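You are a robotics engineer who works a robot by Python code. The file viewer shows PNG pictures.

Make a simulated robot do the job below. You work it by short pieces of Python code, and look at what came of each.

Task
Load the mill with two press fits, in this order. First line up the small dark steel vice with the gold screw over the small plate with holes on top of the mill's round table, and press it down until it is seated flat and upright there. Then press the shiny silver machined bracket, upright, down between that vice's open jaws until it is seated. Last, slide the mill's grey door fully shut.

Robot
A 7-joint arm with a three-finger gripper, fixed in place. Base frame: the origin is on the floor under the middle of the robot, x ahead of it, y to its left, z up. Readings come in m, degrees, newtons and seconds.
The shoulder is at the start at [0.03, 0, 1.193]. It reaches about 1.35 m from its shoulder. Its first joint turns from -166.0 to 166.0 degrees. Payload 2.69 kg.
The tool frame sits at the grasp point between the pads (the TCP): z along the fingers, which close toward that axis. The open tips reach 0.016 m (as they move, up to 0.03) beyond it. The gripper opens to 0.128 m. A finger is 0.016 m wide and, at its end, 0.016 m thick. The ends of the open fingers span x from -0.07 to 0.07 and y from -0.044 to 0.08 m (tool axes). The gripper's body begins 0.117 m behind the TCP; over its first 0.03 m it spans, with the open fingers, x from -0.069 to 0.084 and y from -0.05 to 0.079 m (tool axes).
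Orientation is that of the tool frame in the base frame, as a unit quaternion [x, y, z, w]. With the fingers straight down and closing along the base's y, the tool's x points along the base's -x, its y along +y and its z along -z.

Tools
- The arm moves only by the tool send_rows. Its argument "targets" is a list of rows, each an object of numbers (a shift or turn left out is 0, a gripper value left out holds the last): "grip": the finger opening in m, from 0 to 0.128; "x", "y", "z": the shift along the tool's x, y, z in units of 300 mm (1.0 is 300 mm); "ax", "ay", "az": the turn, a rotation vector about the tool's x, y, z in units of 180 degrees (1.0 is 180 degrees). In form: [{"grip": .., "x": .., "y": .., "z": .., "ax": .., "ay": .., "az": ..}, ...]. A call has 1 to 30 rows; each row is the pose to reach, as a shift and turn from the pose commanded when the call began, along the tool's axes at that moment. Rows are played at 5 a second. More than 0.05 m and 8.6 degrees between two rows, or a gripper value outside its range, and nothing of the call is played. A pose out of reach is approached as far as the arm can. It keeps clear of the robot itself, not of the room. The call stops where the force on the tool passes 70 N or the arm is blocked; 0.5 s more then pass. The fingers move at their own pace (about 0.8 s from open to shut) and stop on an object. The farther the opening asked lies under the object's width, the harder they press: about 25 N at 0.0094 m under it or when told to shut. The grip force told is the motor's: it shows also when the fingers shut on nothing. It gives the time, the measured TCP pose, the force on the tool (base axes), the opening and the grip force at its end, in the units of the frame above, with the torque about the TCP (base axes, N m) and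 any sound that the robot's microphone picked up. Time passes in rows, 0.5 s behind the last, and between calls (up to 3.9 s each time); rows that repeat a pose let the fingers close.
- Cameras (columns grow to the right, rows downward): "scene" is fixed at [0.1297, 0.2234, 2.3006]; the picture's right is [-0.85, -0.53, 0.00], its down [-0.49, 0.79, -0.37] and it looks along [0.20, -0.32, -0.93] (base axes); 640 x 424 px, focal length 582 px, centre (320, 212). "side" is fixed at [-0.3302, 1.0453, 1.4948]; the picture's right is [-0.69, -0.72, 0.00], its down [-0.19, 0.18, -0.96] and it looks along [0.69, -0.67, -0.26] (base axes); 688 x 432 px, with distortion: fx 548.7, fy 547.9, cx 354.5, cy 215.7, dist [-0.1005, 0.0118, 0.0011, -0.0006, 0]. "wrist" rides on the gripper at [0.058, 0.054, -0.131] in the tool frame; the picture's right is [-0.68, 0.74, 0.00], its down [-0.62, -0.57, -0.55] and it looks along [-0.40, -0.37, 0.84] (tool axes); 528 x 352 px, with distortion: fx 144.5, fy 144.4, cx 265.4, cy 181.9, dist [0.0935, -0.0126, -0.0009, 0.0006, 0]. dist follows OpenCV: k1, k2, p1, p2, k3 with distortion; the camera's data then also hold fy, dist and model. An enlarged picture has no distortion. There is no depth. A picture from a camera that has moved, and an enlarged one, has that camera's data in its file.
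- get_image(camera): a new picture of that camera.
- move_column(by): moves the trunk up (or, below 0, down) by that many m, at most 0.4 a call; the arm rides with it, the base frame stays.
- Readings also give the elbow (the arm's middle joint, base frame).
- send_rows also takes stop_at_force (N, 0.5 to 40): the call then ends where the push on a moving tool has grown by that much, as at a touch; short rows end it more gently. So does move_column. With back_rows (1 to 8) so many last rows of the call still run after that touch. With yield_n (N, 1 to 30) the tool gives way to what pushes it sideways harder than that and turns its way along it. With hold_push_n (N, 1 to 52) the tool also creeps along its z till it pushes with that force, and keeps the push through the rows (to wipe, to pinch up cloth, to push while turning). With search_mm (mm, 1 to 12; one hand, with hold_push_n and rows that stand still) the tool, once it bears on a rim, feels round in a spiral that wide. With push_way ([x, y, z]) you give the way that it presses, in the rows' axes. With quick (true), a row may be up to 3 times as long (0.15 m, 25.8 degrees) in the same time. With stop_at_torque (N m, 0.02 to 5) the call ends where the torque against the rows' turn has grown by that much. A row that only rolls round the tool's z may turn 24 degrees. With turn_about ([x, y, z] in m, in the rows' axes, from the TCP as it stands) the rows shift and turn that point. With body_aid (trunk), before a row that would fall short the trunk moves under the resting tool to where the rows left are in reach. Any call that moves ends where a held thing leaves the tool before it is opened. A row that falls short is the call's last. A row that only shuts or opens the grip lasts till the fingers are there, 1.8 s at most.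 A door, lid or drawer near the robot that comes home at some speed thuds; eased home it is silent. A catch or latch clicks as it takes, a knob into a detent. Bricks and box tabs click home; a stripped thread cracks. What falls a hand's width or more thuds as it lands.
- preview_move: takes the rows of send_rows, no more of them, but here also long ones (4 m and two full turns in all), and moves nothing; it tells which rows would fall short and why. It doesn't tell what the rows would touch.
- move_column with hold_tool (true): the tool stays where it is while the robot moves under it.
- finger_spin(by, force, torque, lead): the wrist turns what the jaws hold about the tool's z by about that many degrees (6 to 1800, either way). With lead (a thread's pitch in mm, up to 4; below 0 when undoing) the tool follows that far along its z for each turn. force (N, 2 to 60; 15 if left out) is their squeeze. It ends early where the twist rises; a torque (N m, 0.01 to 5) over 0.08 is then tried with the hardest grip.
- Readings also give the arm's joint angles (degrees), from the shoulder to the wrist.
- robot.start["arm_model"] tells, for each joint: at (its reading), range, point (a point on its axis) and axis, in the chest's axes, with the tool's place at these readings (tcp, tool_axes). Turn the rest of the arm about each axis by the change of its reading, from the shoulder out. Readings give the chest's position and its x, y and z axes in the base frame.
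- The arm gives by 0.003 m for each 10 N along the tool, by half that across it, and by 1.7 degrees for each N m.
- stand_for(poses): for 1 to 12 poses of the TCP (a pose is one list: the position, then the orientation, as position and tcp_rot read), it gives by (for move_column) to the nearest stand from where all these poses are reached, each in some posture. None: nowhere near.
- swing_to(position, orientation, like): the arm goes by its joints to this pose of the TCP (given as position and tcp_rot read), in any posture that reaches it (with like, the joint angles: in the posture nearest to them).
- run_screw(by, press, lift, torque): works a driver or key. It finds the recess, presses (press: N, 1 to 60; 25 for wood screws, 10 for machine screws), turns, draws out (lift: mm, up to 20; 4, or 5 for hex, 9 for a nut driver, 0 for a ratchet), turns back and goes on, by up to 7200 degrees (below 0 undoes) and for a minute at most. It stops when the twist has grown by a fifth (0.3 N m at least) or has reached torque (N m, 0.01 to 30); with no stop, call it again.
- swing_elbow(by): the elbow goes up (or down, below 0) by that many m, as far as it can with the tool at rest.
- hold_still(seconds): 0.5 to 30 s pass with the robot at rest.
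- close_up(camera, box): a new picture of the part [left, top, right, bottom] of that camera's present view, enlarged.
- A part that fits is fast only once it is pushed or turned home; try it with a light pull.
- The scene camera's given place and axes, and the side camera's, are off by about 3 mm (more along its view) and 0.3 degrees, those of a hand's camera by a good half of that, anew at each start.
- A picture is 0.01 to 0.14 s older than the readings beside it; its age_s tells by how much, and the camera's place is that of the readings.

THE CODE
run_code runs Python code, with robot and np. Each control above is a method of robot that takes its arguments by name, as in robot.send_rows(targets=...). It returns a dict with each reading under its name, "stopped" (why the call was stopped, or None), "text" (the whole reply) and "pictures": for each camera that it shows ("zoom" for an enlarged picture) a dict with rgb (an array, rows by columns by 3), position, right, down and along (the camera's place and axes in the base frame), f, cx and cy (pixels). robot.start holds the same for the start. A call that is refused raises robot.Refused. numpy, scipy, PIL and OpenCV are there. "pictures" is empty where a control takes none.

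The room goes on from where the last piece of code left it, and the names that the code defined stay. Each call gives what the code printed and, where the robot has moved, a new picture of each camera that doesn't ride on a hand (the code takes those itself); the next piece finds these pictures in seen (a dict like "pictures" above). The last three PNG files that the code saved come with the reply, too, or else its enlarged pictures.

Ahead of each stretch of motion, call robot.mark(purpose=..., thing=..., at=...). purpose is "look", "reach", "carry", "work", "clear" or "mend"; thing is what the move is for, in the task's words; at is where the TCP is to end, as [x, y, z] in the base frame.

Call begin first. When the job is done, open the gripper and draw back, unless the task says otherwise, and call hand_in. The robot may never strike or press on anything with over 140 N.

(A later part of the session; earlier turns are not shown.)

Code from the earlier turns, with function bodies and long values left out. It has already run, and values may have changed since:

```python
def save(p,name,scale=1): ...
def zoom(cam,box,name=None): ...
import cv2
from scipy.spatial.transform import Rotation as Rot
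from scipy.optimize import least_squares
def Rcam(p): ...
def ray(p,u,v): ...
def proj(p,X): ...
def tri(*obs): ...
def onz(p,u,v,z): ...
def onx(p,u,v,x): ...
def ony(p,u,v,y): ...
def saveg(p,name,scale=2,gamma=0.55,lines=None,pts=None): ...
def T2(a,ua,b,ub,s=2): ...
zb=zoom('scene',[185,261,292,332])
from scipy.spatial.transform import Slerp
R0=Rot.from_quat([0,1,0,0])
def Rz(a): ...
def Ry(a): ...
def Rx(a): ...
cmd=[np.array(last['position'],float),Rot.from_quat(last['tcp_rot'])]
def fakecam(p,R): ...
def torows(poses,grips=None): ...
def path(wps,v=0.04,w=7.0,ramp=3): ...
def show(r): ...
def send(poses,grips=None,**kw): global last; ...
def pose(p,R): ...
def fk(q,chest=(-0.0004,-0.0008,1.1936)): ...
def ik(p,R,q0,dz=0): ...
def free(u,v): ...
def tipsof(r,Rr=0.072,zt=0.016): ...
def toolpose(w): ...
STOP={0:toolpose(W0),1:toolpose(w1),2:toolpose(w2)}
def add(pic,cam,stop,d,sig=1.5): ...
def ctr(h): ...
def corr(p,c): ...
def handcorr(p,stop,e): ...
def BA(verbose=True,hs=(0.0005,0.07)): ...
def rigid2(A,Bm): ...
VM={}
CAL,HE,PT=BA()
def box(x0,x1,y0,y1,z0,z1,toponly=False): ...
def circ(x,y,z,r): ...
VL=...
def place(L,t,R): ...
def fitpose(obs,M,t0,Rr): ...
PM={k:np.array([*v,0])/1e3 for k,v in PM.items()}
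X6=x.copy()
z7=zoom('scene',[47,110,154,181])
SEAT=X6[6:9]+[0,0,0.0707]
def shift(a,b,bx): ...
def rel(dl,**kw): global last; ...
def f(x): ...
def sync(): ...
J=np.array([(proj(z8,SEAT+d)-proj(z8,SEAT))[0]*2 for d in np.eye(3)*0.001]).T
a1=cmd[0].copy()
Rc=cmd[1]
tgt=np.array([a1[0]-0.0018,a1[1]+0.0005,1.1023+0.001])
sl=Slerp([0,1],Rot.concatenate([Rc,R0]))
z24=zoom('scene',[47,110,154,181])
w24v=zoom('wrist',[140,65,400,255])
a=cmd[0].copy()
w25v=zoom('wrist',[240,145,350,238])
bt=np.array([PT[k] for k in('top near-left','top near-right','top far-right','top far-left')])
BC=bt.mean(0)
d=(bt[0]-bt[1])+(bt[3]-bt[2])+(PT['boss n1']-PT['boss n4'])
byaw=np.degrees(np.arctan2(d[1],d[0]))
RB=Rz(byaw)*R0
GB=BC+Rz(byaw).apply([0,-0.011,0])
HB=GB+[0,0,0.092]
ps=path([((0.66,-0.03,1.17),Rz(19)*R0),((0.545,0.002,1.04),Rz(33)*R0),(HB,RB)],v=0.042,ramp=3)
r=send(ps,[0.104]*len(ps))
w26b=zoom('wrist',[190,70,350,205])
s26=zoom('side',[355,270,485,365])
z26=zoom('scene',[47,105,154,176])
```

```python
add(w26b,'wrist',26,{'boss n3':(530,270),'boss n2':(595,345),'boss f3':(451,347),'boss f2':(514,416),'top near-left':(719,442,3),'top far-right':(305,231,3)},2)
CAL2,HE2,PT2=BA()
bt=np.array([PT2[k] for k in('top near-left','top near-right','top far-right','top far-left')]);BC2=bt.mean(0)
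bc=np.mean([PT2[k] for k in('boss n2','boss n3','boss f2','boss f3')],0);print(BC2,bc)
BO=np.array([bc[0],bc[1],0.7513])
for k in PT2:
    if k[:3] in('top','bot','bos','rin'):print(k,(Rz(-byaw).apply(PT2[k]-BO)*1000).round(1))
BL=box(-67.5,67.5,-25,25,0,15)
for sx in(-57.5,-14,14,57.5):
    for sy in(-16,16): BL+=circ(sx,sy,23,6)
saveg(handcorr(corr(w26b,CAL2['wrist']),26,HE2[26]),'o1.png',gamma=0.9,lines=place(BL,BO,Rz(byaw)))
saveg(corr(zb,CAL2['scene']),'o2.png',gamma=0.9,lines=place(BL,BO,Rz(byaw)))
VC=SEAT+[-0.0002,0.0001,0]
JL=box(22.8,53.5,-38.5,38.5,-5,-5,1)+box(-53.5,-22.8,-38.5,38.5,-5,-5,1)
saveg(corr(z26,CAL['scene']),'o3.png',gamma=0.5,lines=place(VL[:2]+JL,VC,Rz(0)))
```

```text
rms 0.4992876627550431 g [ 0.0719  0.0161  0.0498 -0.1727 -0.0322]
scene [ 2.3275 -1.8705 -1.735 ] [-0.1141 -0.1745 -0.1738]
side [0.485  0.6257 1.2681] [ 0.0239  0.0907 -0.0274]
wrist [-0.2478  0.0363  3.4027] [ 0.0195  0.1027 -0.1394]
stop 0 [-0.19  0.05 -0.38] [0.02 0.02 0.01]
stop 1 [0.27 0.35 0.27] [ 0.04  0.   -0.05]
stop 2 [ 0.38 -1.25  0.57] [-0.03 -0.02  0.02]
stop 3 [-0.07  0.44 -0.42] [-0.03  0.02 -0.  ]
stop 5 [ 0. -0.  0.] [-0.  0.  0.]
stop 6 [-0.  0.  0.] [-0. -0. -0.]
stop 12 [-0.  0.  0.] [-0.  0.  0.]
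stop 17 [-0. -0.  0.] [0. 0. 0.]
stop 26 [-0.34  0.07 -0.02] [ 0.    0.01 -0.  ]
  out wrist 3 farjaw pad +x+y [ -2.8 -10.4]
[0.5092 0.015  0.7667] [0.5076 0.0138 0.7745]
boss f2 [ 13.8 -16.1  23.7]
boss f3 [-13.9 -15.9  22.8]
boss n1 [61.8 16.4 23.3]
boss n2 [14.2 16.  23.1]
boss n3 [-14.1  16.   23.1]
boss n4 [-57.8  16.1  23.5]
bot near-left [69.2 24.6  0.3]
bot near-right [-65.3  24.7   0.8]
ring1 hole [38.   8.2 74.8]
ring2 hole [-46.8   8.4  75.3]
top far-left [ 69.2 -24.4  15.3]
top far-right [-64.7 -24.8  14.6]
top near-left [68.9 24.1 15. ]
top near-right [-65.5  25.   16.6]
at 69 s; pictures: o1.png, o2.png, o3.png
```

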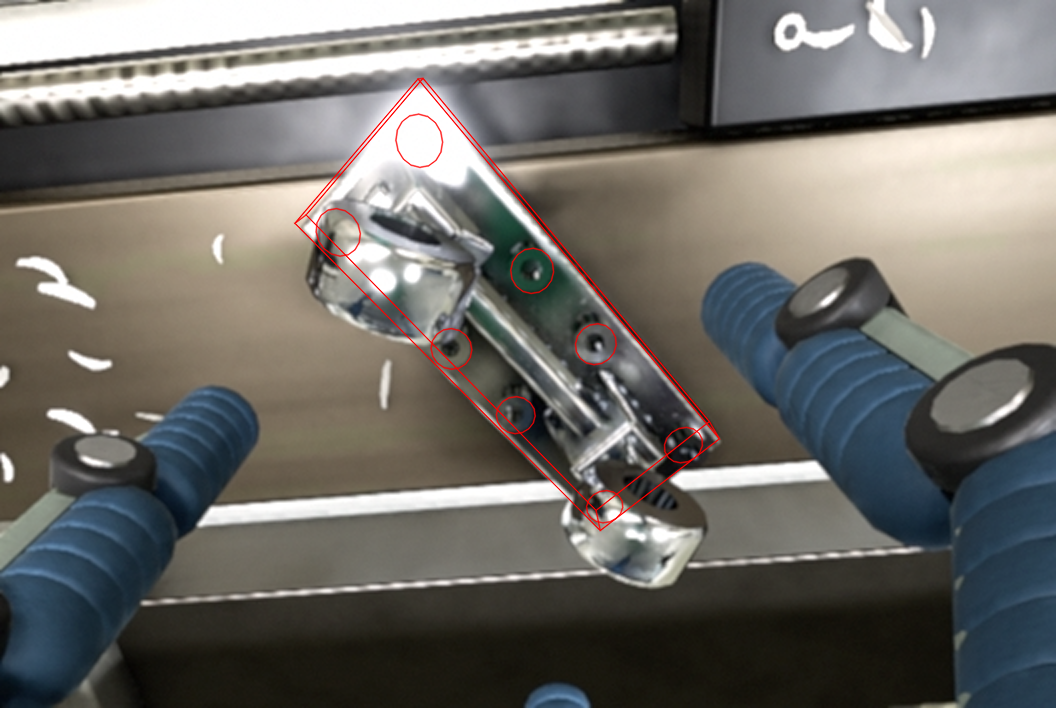

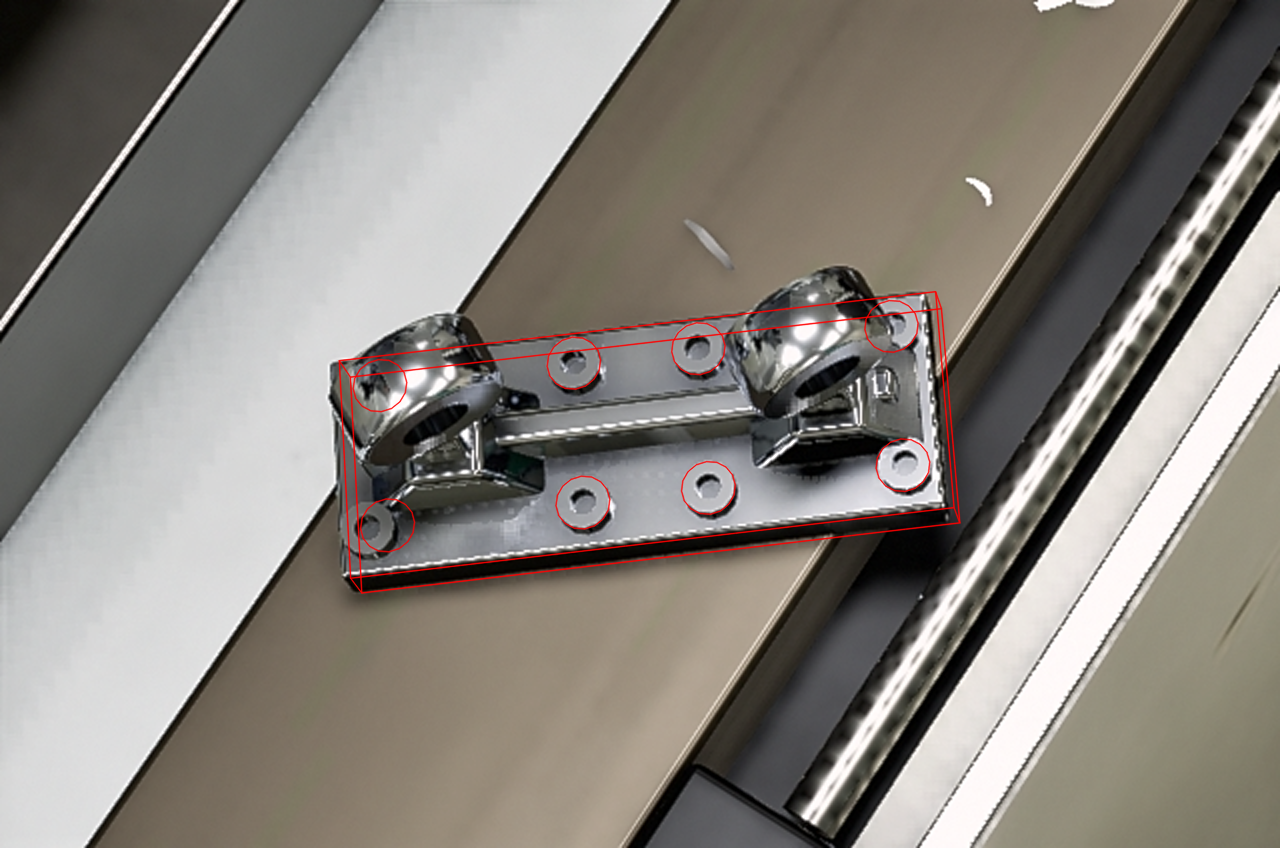

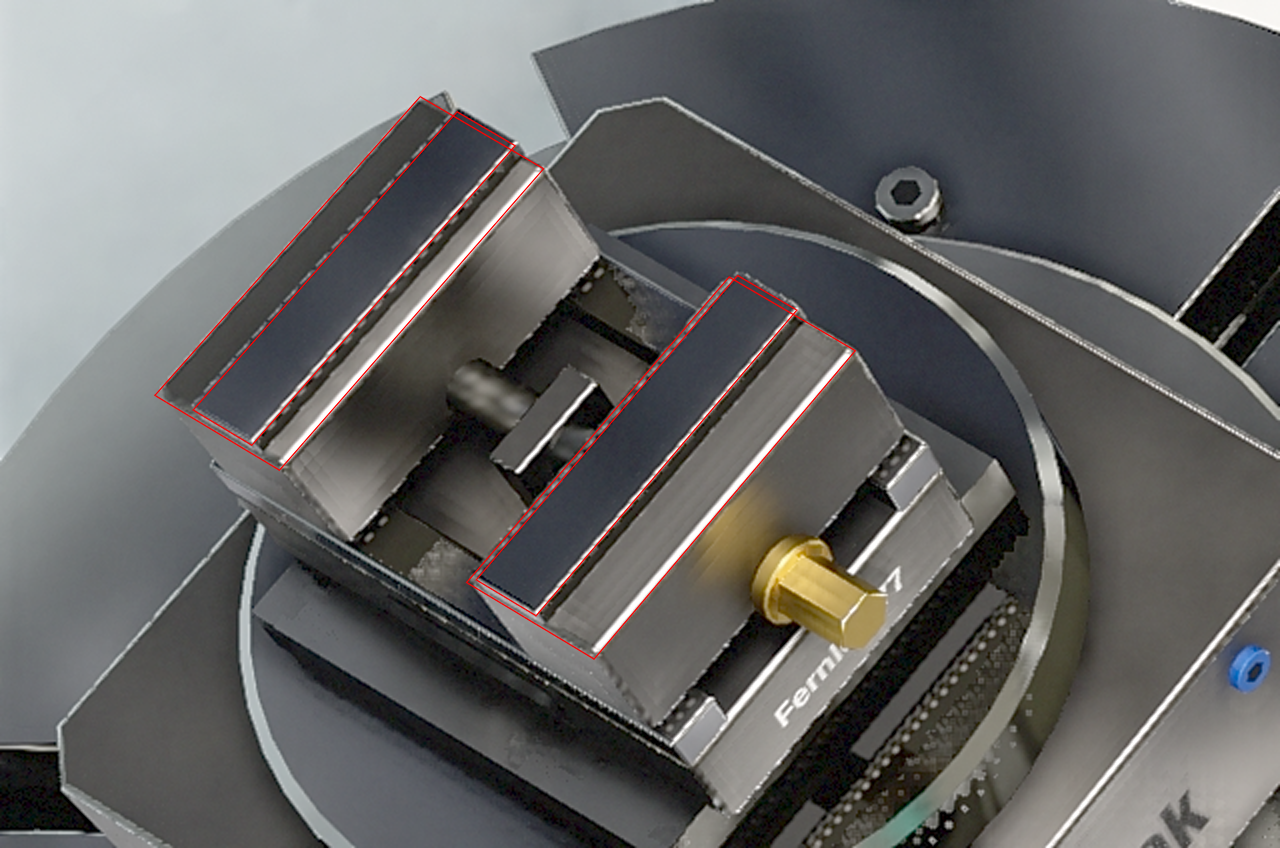

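```python
BCn=BO+Rz(byaw).apply([0.002,0,0])
GB=BCn+Rz(byaw).apply([0,-0.011,0]);GB[2]=0.7513+0.0075+0.0294
err=STOP[26][0]+HE2[26][:3]-HB;GBc=GB-0.7*err;print(GB,err)
robot.mark(purpose='reach',thing="shiny silver machined bracket",at=GB.tolist())
ps=path([(GBc,RB)],v=0.02,ramp=2)
r=send(ps,[0.104]*(len(ps)-2)+[0.09,0.084])
s27=zoom('side',[358,295,473,367]); saveg(s27,'s27.png',gamma=0.7)
w27=zoom('wrist',[160,55,400,235]); saveg(w27,'w27.png',gamma=0.8);print(toolpose(w27)[0]-GB)
```

```text
[0.516  0.0064 0.7882] [ 0.0005  0.0013 -0.0013]
{'stopped': None, 'clock': 71.3, 'position': [0.517, 0.0076, 0.7883], 'tcp_rot': [-0.325, 0.946, 0.001, 0.001], 'wrist_force': [0.8, 0.2, 0.1], 'torque': [-0.03, 0.02, -0.04], 'finger_gap': 0.0839, 'gripper_force': 0.1, 'joint angles': [-0.8, 12.7, 49.2, 104.7, 0.6, 13.4, -37.9], 'elbow': [0.3562, 0.0053, 1.5531], 'chest position': [-0.0004, 0.0003, 1.194]}
{"joints allow a turn about the tool's z of": [210.0, -130.0]}
[ 0.001   0.0009 -0.0019]
at 71 s; pictures: scene, side, s27.png, w27.png
```

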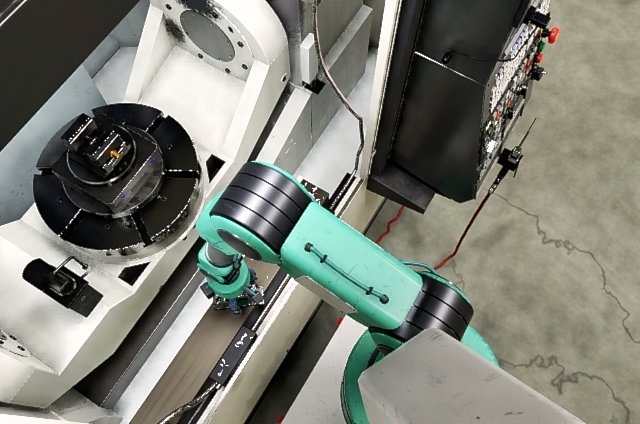

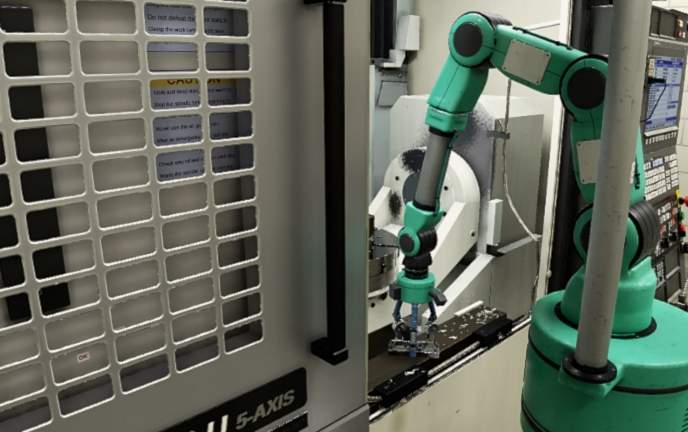

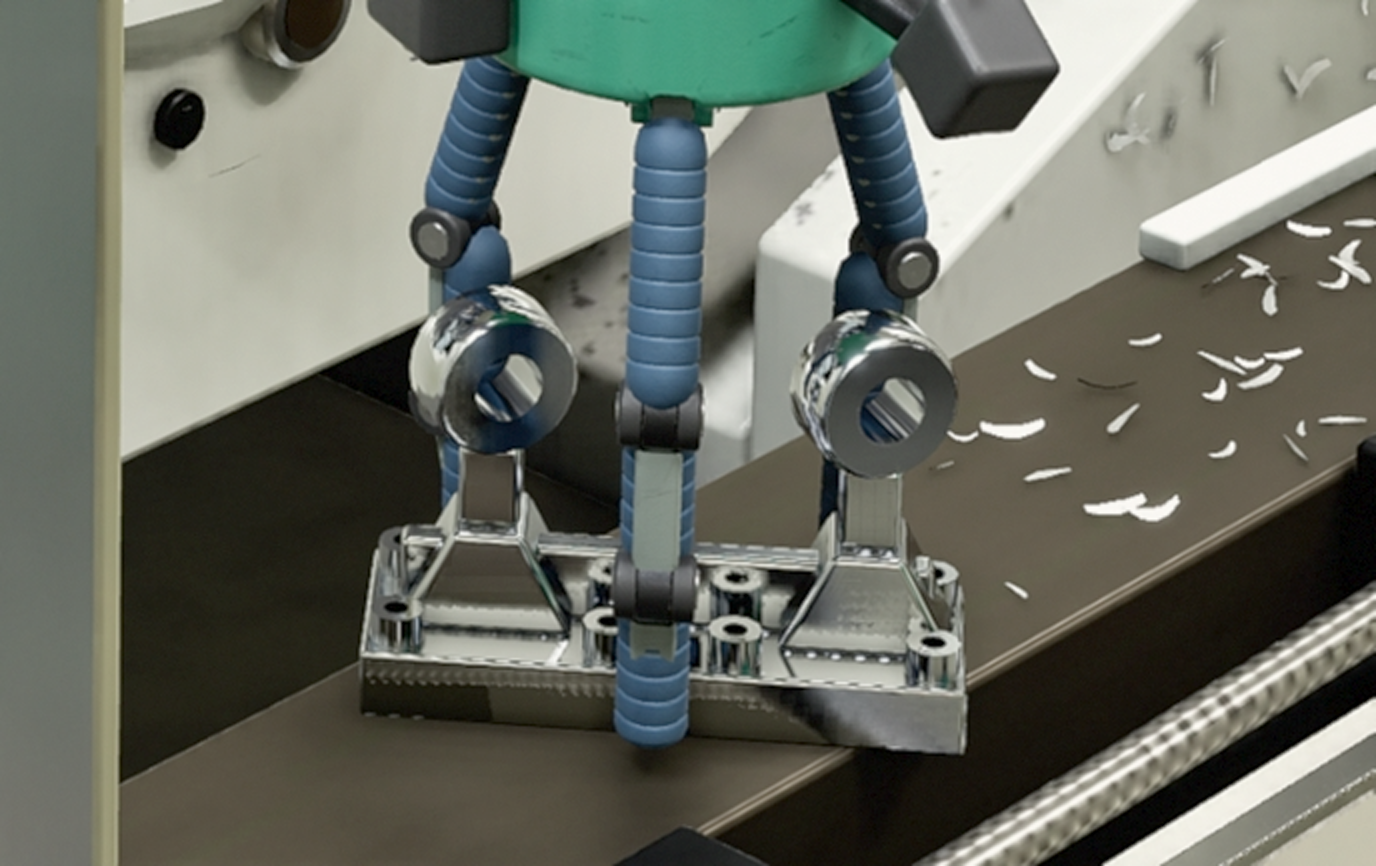

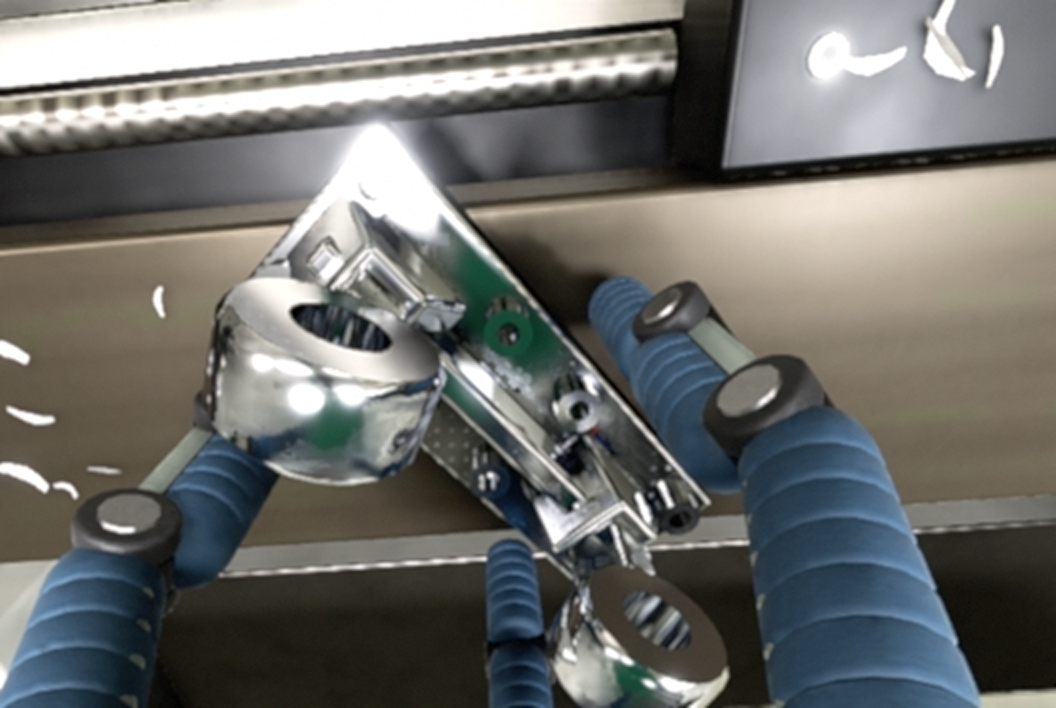

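```python
t,R=toolpose(w27);A=t+R.apply([0,0.05,0]);c=corr(s27,CAL2['side'])
zs=np.arange(0.75,0.77,0.0001);uv=proj(c,np.c_[np.full_like(zs,A[0]),np.full_like(zs,A[1]),zs])*2
ztip=zs[np.argmin(abs(uv[:,1]-736))];print('tip over sill',ztip-0.7513,uv[np.argmin(abs(uv[:,1]-736))])
up=np.clip(0.0072-(ztip-0.7513-0.0015),0,0.002);print(up)
Gc=cmd[0]+[-0.0005,-0.0004,up]
r=send([(Gc,RB)]*4,[0.076,0.068,0.05,0.05])
s28=zoom('side',[358,295,473,367]); saveg(s28,'s28.png',gamma=0.7)
if 0.064<r['finger_gap']<0.076:
    robot.mark(purpose='carry',thing="shiny silver machined bracket",at=[0.926,-0.065,1.195])
    r=send(path([(Gc+[0,0,0.05],RB)],v=0.025,ramp=2))
    w29=zoom('wrist',[160,65,400,255]); saveg(w29,'w29.png',gamma=1.0)
    s29=zoom('side',[358,280,473,352]); saveg(s29,'s29.png',gamma=0.7)
```

```text
tip over sill 0.008199999999998986 [651.7032 735.9579]
0.0005000000000010135
{'stopped': None, 'clock': 73.3, 'position': [0.5146, 0.0066, 0.7885], 'tcp_rot': [-0.326, 0.945, 0.001, 0.001], 'wrist_force': [-0.7, -0.2, 0.8], 'torque': [-0.01, 0.02, -0.05], 'finger_gap': 0.0716, 'gripper_force': 24.8, 'joint angles': [-0.7, 12.5, 49.2, 104.9, 0.6, 13.4, -38.0], 'elbow': [0.3538, 0.0008, 1.5569], 'chest position': [-0.0004, 0.0002, 1.194]}
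{'mean force': [-0.67, -0.28, 0.33], "joints allow a turn about the tool's z of": [210.0, -130.0]}
{'stopped': None, 'clock': 74.6, 'position': [0.5161, 0.0067, 0.8369], 'tcp_rot': [-0.326, 0.945, 0.0, 0.001], 'wrist_force': [0.3, 0.1, -3.3], 'torque': [-0.03, -0.04, 0.01], 'finger_gap': 0.0716, 'gripper_force': 24.2, 'joint angles': [-0.8, 8.0, 46.7, 107.6, 0.3, 17.6, -37.6], 'elbow': [0.3203, 0.003, 1.5906], 'chest position': [-0.0001, 0.0003, 1.194]}
{"joints allow a turn about the tool's z of": [210.0, -130.0]}
at 75 s; pictures: scene, side, s28.png, w29.png, s29.png
```

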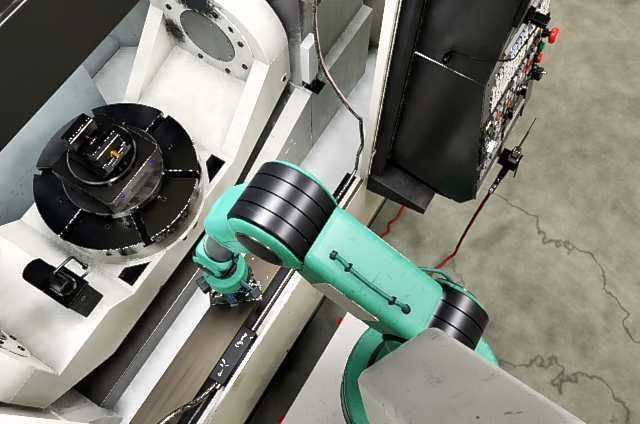

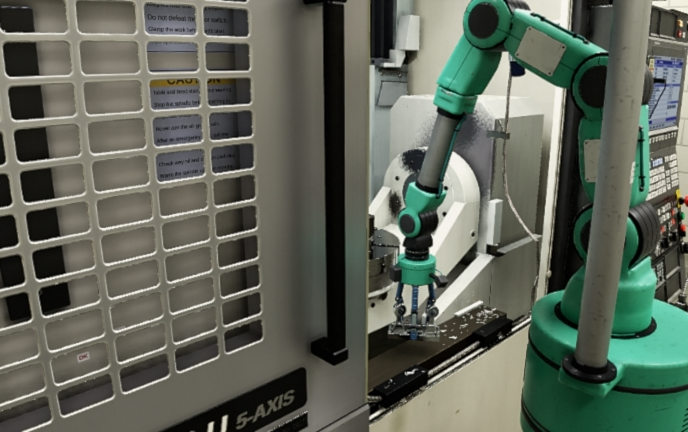

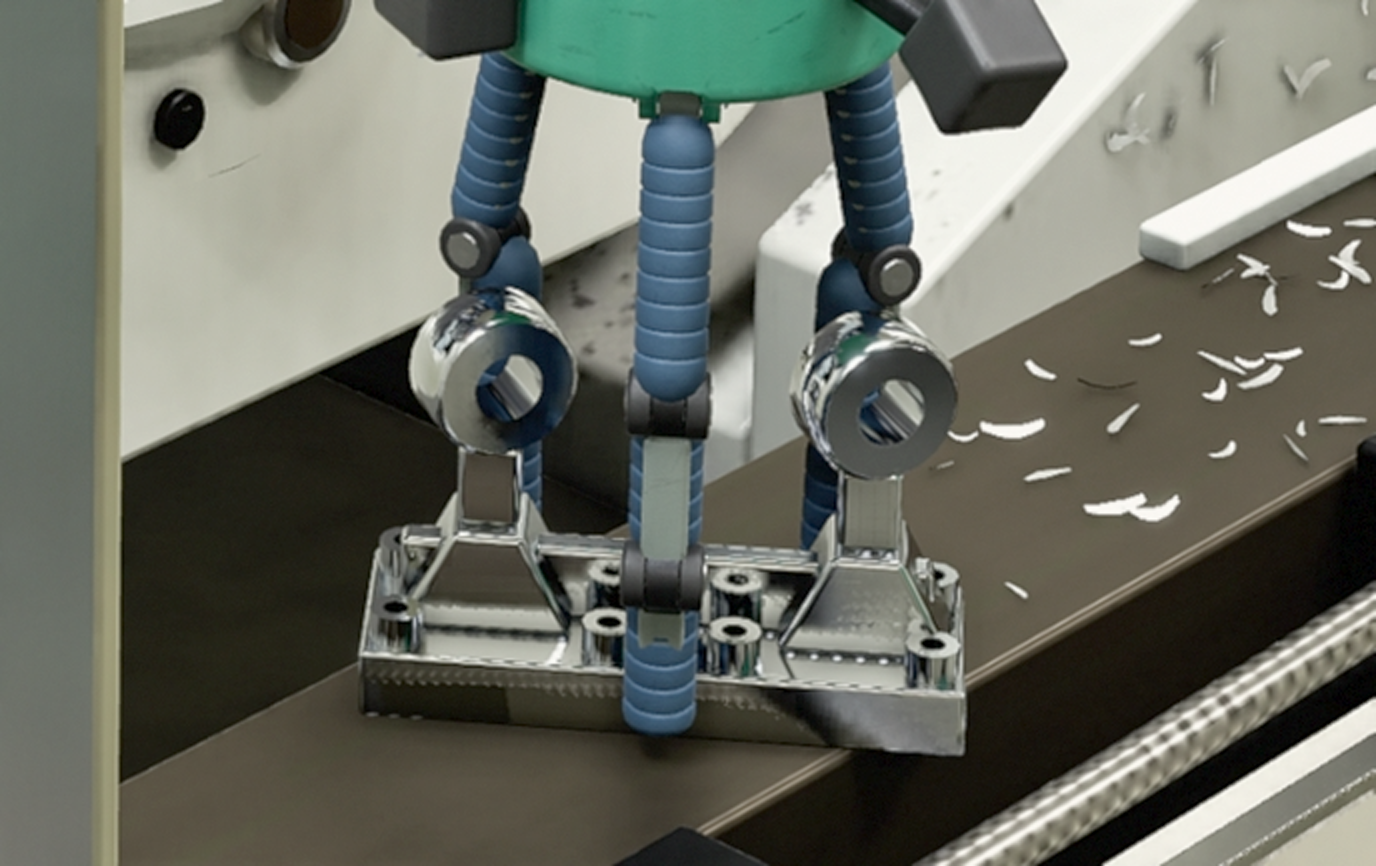

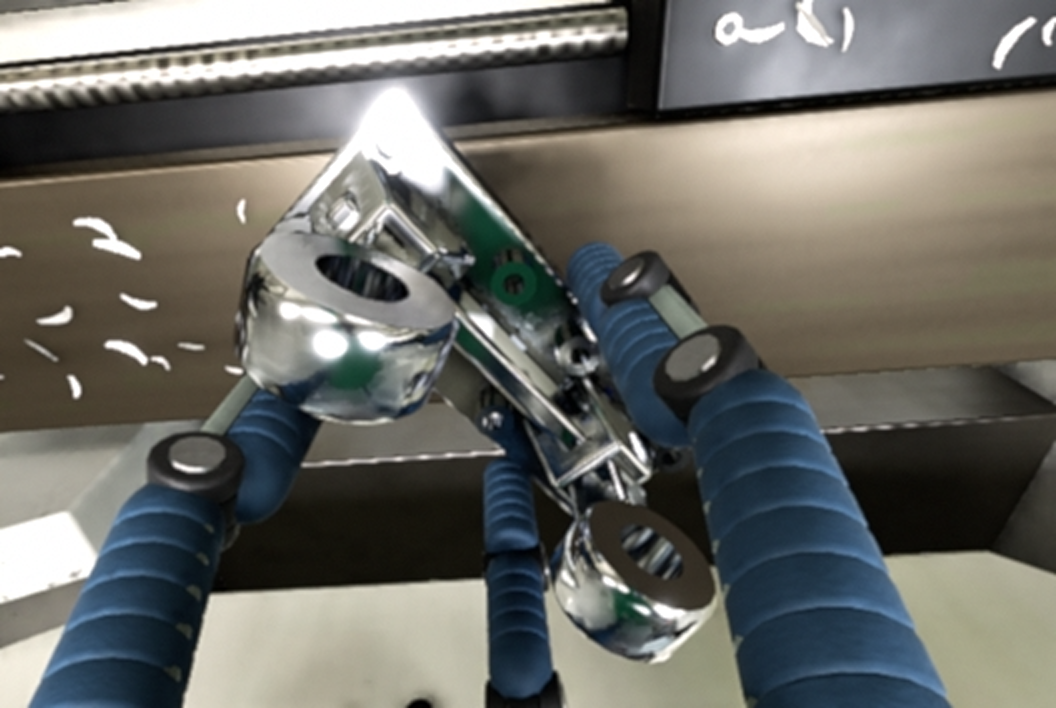

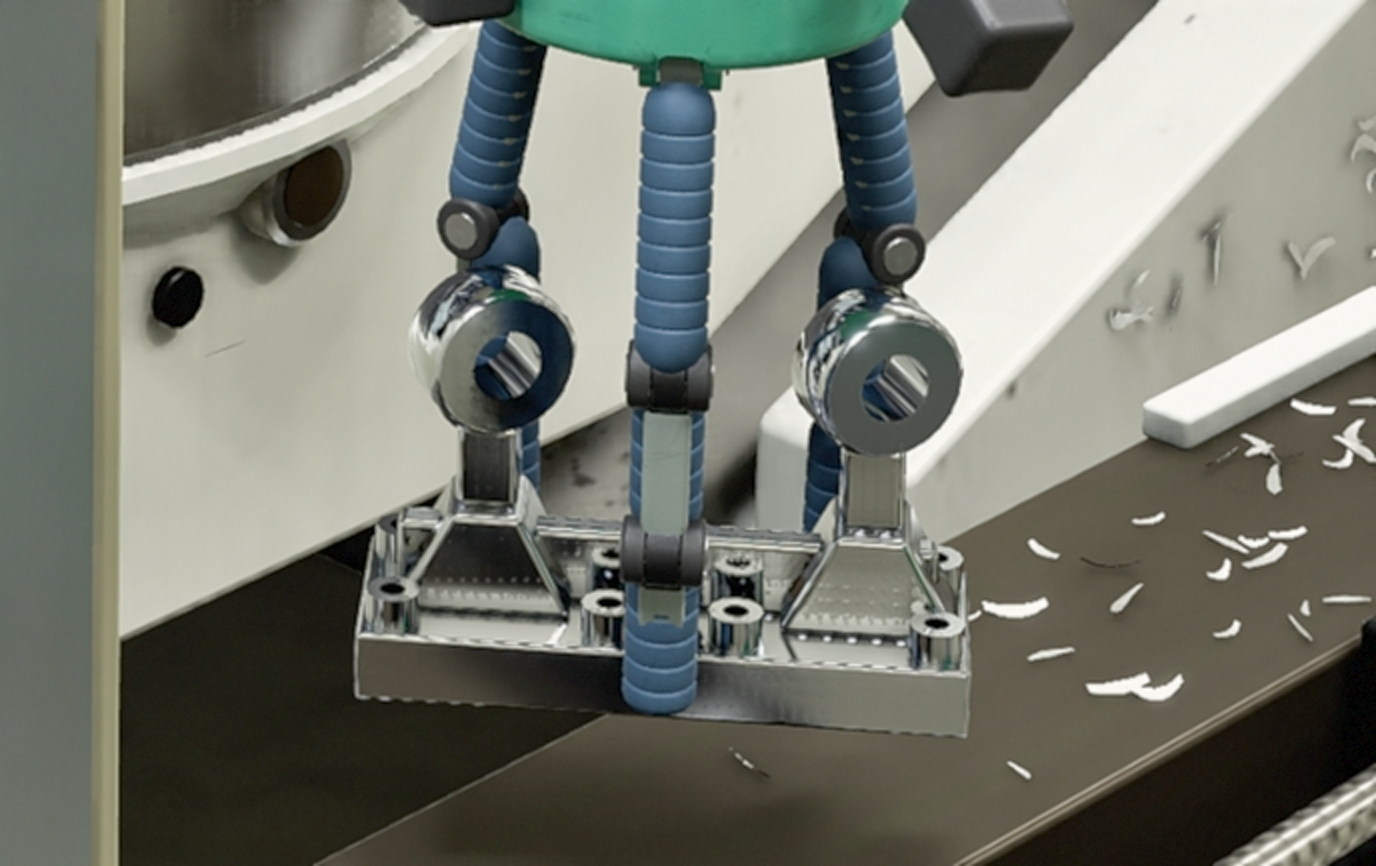

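```python
RB2=Rz(90)*R0
HB2=np.array([VC[0]+0.011-0.0005,VC[1],1.196])
robot.mark(purpose='carry',thing="shiny silver machined bracket",at=HB2.tolist())
ps=path([((0.54,0.002,1.06),Rz(54)*R0),((0.68,-0.025,1.215),Rz(72)*R0),((0.86,-0.056,1.228),Rz(87)*R0),(HB2,RB2)],v=0.04,ramp=3);print(len(ps))
pv=robot.preview_move(targets=torows(ps))['text'];print(pv)
if 'every row' in pv:
    r=send(ps)
    w30=zoom('wrist',[160,65,400,255]); saveg(w30,'w30.png',gamma=0.7)
    w30b=zoom('wrist',[210,75,360,175]); saveg(w30b,'w30b.png',gamma=0.7)
    z30=zoom('scene',[30,95,145,171]); saveg(z30,'z30.png',gamma=0.6)
    STOP[30]=toolpose(w30);print(STOP[30][0],HB2,(STOP[30][1]*RB2.inv()).as_rotvec(degrees=True))
```

```text
21
every row is in reach
{'stopped': None, 'clock': 79.3, 'position': [0.9274, -0.0653, 1.1943], 'tcp_rot': [-0.704, 0.711, -0.001, -0.001], 'wrist_force': [-0.4, 0.4, -2.7], 'torque': [-0.04, -0.04, 0.0], 'finger_gap': 0.0716, 'gripper_force': 23.7, 'joint angles': [4.1, 35.4, 13.1, 56.9, -0.1, 74.4, -93.6], 'elbow': [0.427, -0.0299, 1.5689], 'chest position': [-0.0002, 0.0002, 1.194]}
{"joints allow a turn about the tool's z of": [260.0, -70.0]}
[ 0.9279 -0.0656  1.1947] [ 0.9254 -0.0653  1.196 ] [-0.187  -0.1054 -0.4061]
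at 79 s; pictures: scene, side, w30.png, w30b.png, z30.png
```

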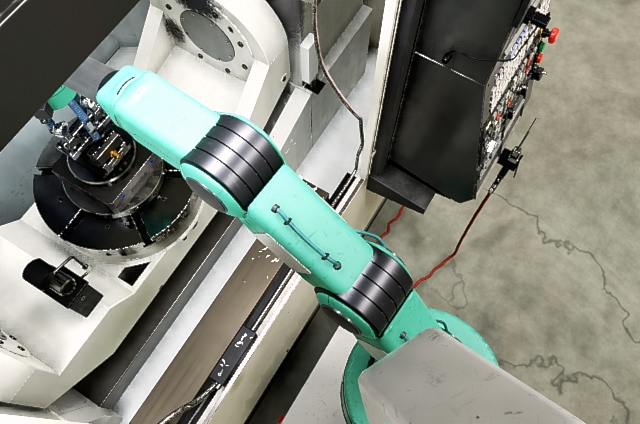

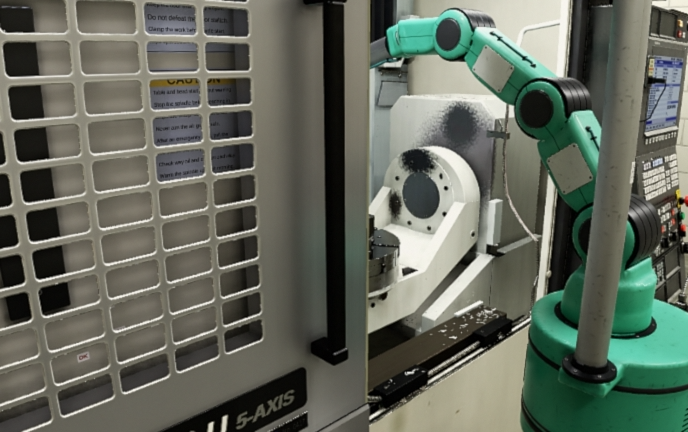

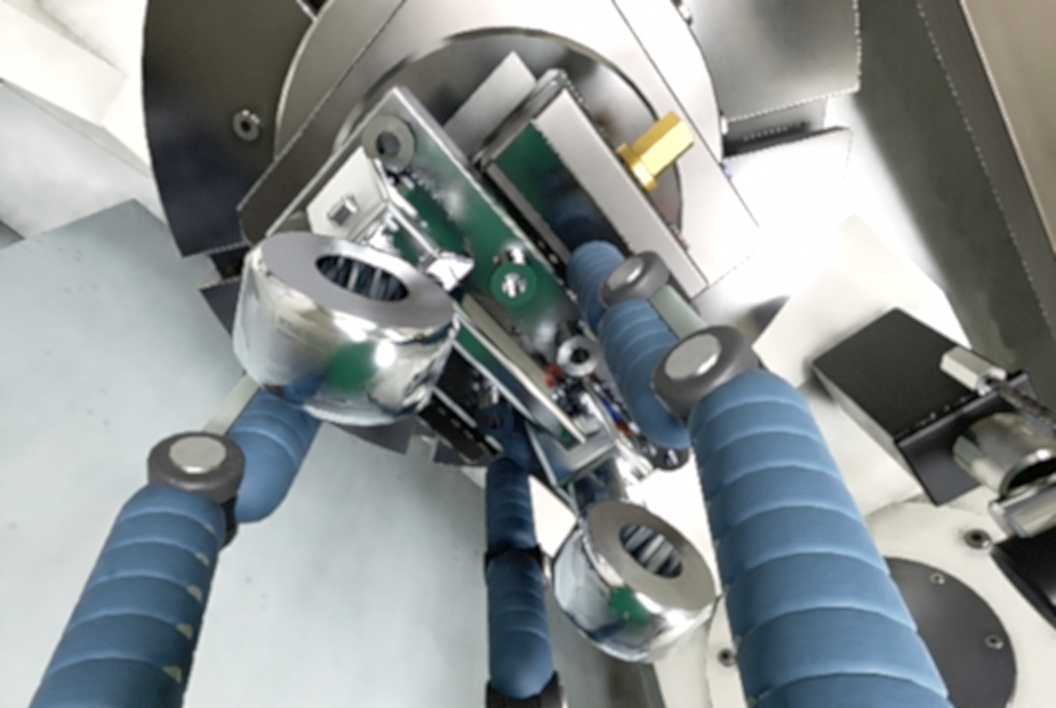

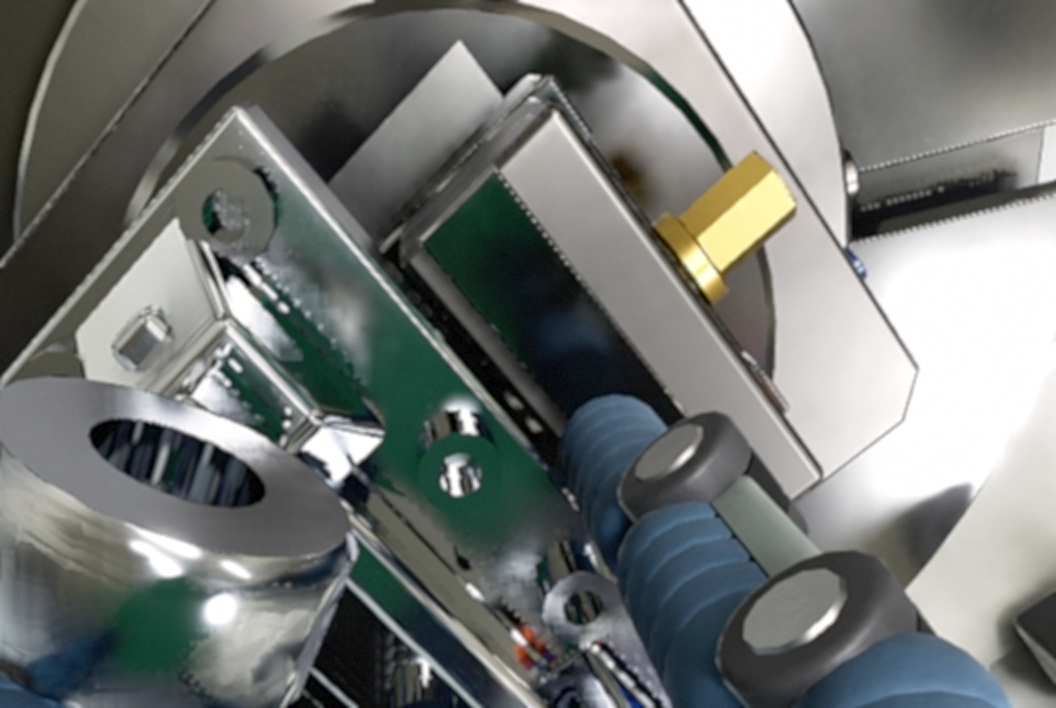

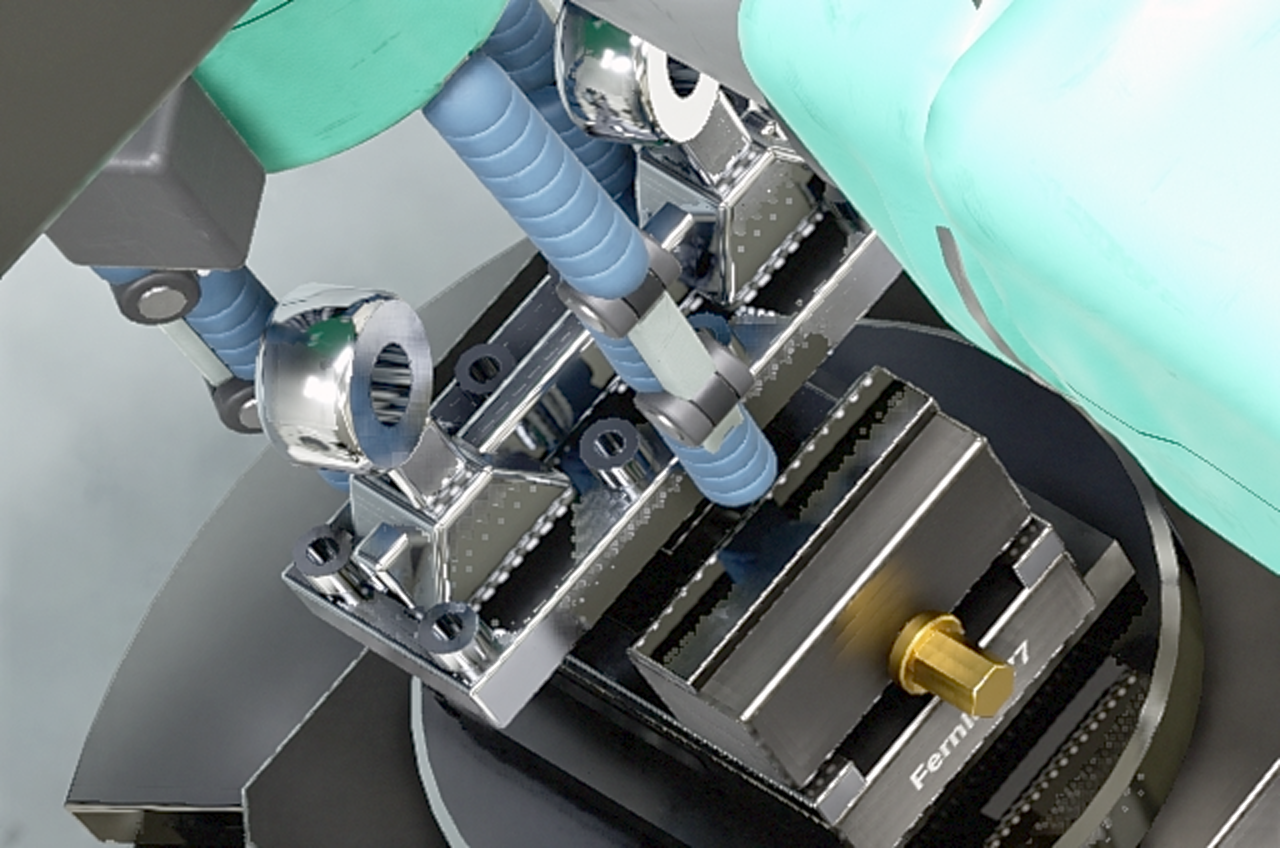

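```python
BM={'n1':(59.8,16,23.2),'n2':(12,16,23.2),'n3':(-16,16,23.2),'n4':(-59.8,16,23.2),'f1':(59.8,-16,23.2),'f2':(12,-16,23.2),'f3':(-16,-16,23.2),'f4':(-59.8,-16,23.2),'tNL':(67.2,24.7,15),'tFL':(67.2,-24.7,15),'bNL':(67.2,24.7,0.3),'tNR':(-67.2,24.7,15),'bNR':(-67.2,24.7,0.3),'r1':(36,8.3,75),'r2':(-48.8,8.3,75)}
BM={k:np.array(v)/1e3 for k,v in BM.items()}
BL=box(-67.5,67.5,-25,25,0,15)
for k in('n1','n2','n3','n4','f1','f2'): BL+=circ(*BM[k]*1e3,6)
def rs(p,d,M,t,R): return (proj(p,R.apply([M[k] for k in d])+t)*2-np.array(list(d.values()))).ravel()
dV26={'farjaw pad +x+y':(193,407),'farjaw pad -x+y':(252,444),'farjaw pad +x-y':(456,109),'farjaw pad -x-y':(517,144),'nearjaw pad +x+y':(476,579),'nearjaw pad -x+y':(537,615),'nearjaw pad +x-y':(739,272),'nearjaw pad -x-y':(798,308)}
def f(x):
    Rb=Rot.from_rotvec(x[3:6])*Rz(90);Rv=Rz(np.degrees(x[9]));e=x[10:16]
    cw=lambda p:handcorr(corr(p,CAL['wrist']),30,e);cs=lambda p:corr(p,CAL['scene'])
    return np.r_[rs(cw(w30b),{'n4':(226,210),'n3':(461,476),'n2':(583,608),'tNR':(236,109)},BM,x[:3],Rb)/2,
      rs(cs(z30),{'n1':(449,631),'n2':(609,444),'f1':(322,551),'f2':(484,368),'tNL':(473,689),'tFL':(282,574),'bNL':(500,728)},BM,x[:3],Rb)/1.5,
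      rs(cs(z26),dV26,VM,x[6:9],Rv)/1.5,rs(cw(w30b),{'nearjaw pad -x-y':(497,167),'nearjaw pad +x-y':(421,243)},VM,x[6:9],Rv)/2,
      rs(cw(w30b),{'p-x-y':(460,39)},PM,X6[6:9],Rz(0))/2,e[:3]/0.001,np.degrees(e[3:])/0.1,(x[8]-VC[2])/0.0005]
s=least_squares(f,np.r_[VC+[0,0,.012],0,0,0,VC,0,np.zeros(6)],x_scale=0.001);x=s.x;X30=x.copy()
print(s.fun.round(1));print('bracket',x[:3],np.degrees(x[3:6]),'vice',x[6:9],np.degrees(x[9]),'hand',x[10:13],np.degrees(x[13:]));print((x[:3]-x[6:9])*1000)
saveg(corr(z30,CAL['scene']),'o.png',gamma=0.6,lines=place(BL,x[:3],Rot.from_rotvec(x[3:6])*Rz(90))+place(VL[:2],x[6:9],Rz(np.degrees(x[9]))))
```

```text
[-0.1  2.9 -0.3 -1.4 -0.1 -0.2  0.7 -1.8 -0.6 -3.3 -0.1 -0.3  0.3 -1.8 -0.  -0.3  0.2  4.1 -1.2  0.8  1.1  0.5  0.4  0.7  0.2 -0.5  1.1  0.5 -0.8 -0.2  0.5
 -0.7 -0.2 -0.7 -0.5  1.1 -0.3  0.2 -0.9  0.4  0.6 -0.3  0.1 -0.1 -0.1 -0.4 -1.5 -0.1  0.   0.2  0.9]
bracket [ 0.9171 -0.0661  1.1556] [-0.1069 -0.8302 -0.4295] vice [ 0.9145 -0.0655  1.1476] -0.016898191628553983 hand [-0.0001 -0.0004 -0.0015] [-0.0131  0.0002  0.0166]
[ 2.6547 -0.5553  7.9714]
at 79 s; pictures: o.png
```

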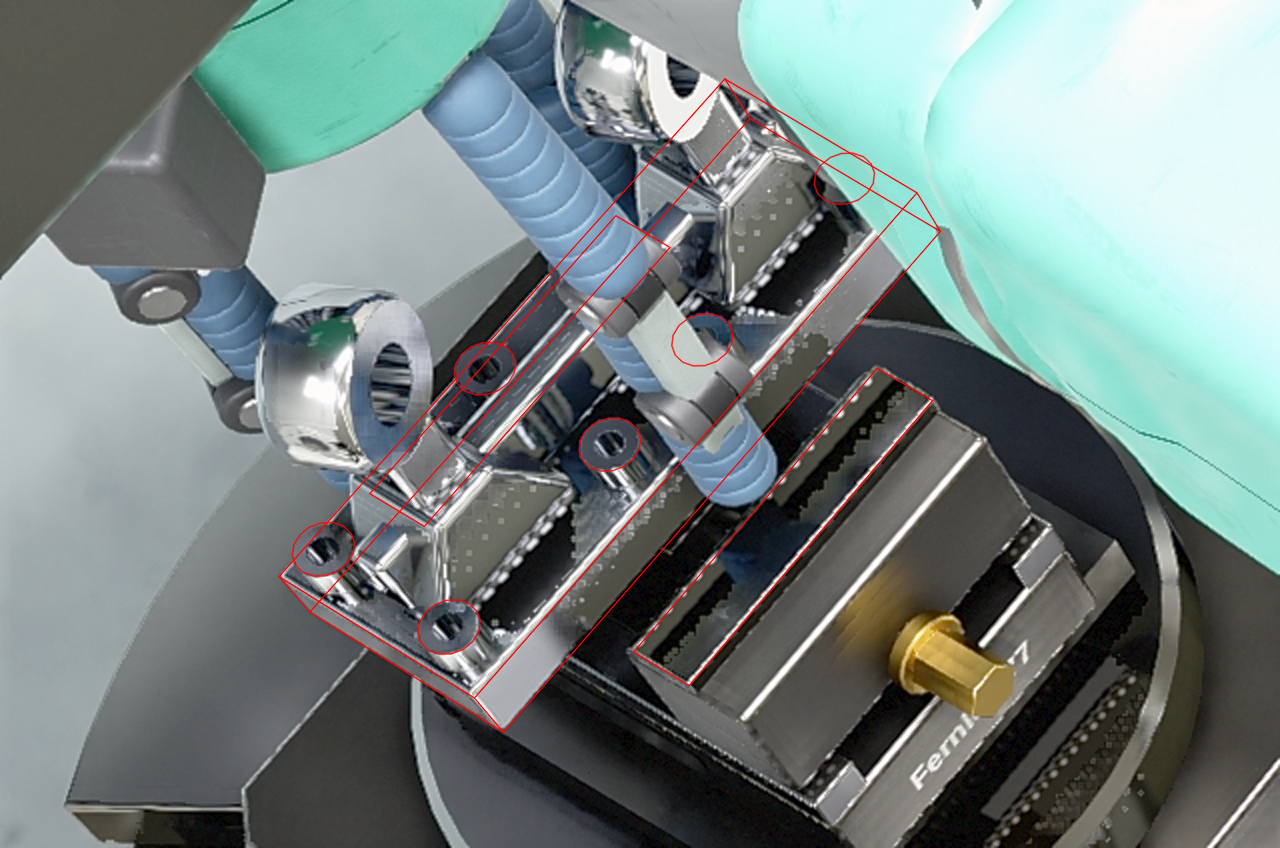

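```python
robot.mark(purpose='carry',thing="shiny silver machined bracket",at=[0.9255,-0.0655,1.18])
a=cmd[0].copy();RB3=Ry(0.3)*Rx(0.15)*Rz(0.42)*RB2;b=a+[-0.0023,0.0005,0]
r=send([(a+(b-a)*0.6-[0,0,0.0015],RB3),(b-[0,0,0.0035],RB3),(b-[0,0,0.0055],RB3)])
w31b=zoom('wrist',[210,75,360,175]); saveg(w31b,'w31b.png',gamma=0.7)
z31=zoom('scene',[30,95,145,171]); saveg(z31,'z31.png',gamma=0.6)
def bmove(z,w):
    s1=shift(z30,z,(280,500,520,720));s2=shift(w30b,w,(410,100,660,300))
    cs=corr(z30,CAL['scene']);cw=corr(w30b,CAL['wrist'])
    Pb=X30[:3]+[0,0.058,0.018];Pv=X30[6:9]+[-0.042,-0.030,-0.003]
    dR=toolpose(w)[1]*STOP[30][1].inv();t0=STOP[30][0]
    def f(d):
        return np.r_[(proj(cs,t0+d+dR.apply(Pb-t0))-proj(cs,Pb))[0]*2-s1[1],(proj(handcorr(cw,30,np.r_[d,dR.as_rotvec()]),Pv)-proj(cw,Pv))[0]*2-s2[1]]
    s=least_squares(f,np.zeros(3),x_scale=0.001);print(s1,s2,s.fun,dR.as_rotvec(degrees=True))
    return (t0+s.x+dR.apply(X30[:3]-t0)-X30[6:9])*1000
def shift(a,b,bx):
    g=lambda p:cv2.cvtColor(((np.asarray(p['rgb'])/255.)**0.6*255).astype(np.uint8),cv2.COLOR_RGB2GRAY).astype(np.float32)
    A,Bm=g(a),g(b);x0,y0,x1,y1=[v//2 for v in bx]
    m=cv2.matchTemplate(Bm,A[y0:y1,x0:x1],cv2.TM_CCOEFF_NORMED);_,cc,_,(u,v)=cv2.minMaxLoc(m)
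    sub=lambda l,c,r:0.5*(l-r)/(l-2*c+r)
    return round(cc,3),(np.array([u+sub(*m[v,u-1:u+2]),v+sub(*m[v-1:v+2,u])])-[x0,y0])*2
print(bmove(z31,w31b),(toolpose(w31b)[0]-STOP[30][0])*1000)
```

```text
{'stopped': None, 'clock': 80.4, 'position': [0.9251, -0.0664, 1.1897], 'tcp_rot': [0.707, -0.707, -0.002, -0.002], 'wrist_force': [1.1, -0.1, -4.2], 'torque': [0.01, -0.06, 0.02], 'finger_gap': 0.0716, 'gripper_force': 23.3, 'joint angles': [4.3, 35.3, 13.3, 57.3, 0.3, 74.1, -94.4], 'elbow': [0.425, -0.0311, 1.5657], 'chest position': [-0.0002, 0.0002, 1.194]}
{"joints allow a turn about the tool's z of": [260.0, -70.0]}
(0.804, array([18.4513, 18.0089])) (0.965, array([-9.8201, 10.8168])) [-1.3905  0.6932  0.326   1.0824] [0.4813 0.2662 0.5672]
[0.3136 0.2269 3.5   ] [-1.9851 -0.16   -6.5639]
at 80 s; pictures: scene, side, w31b.png, z31.png
```

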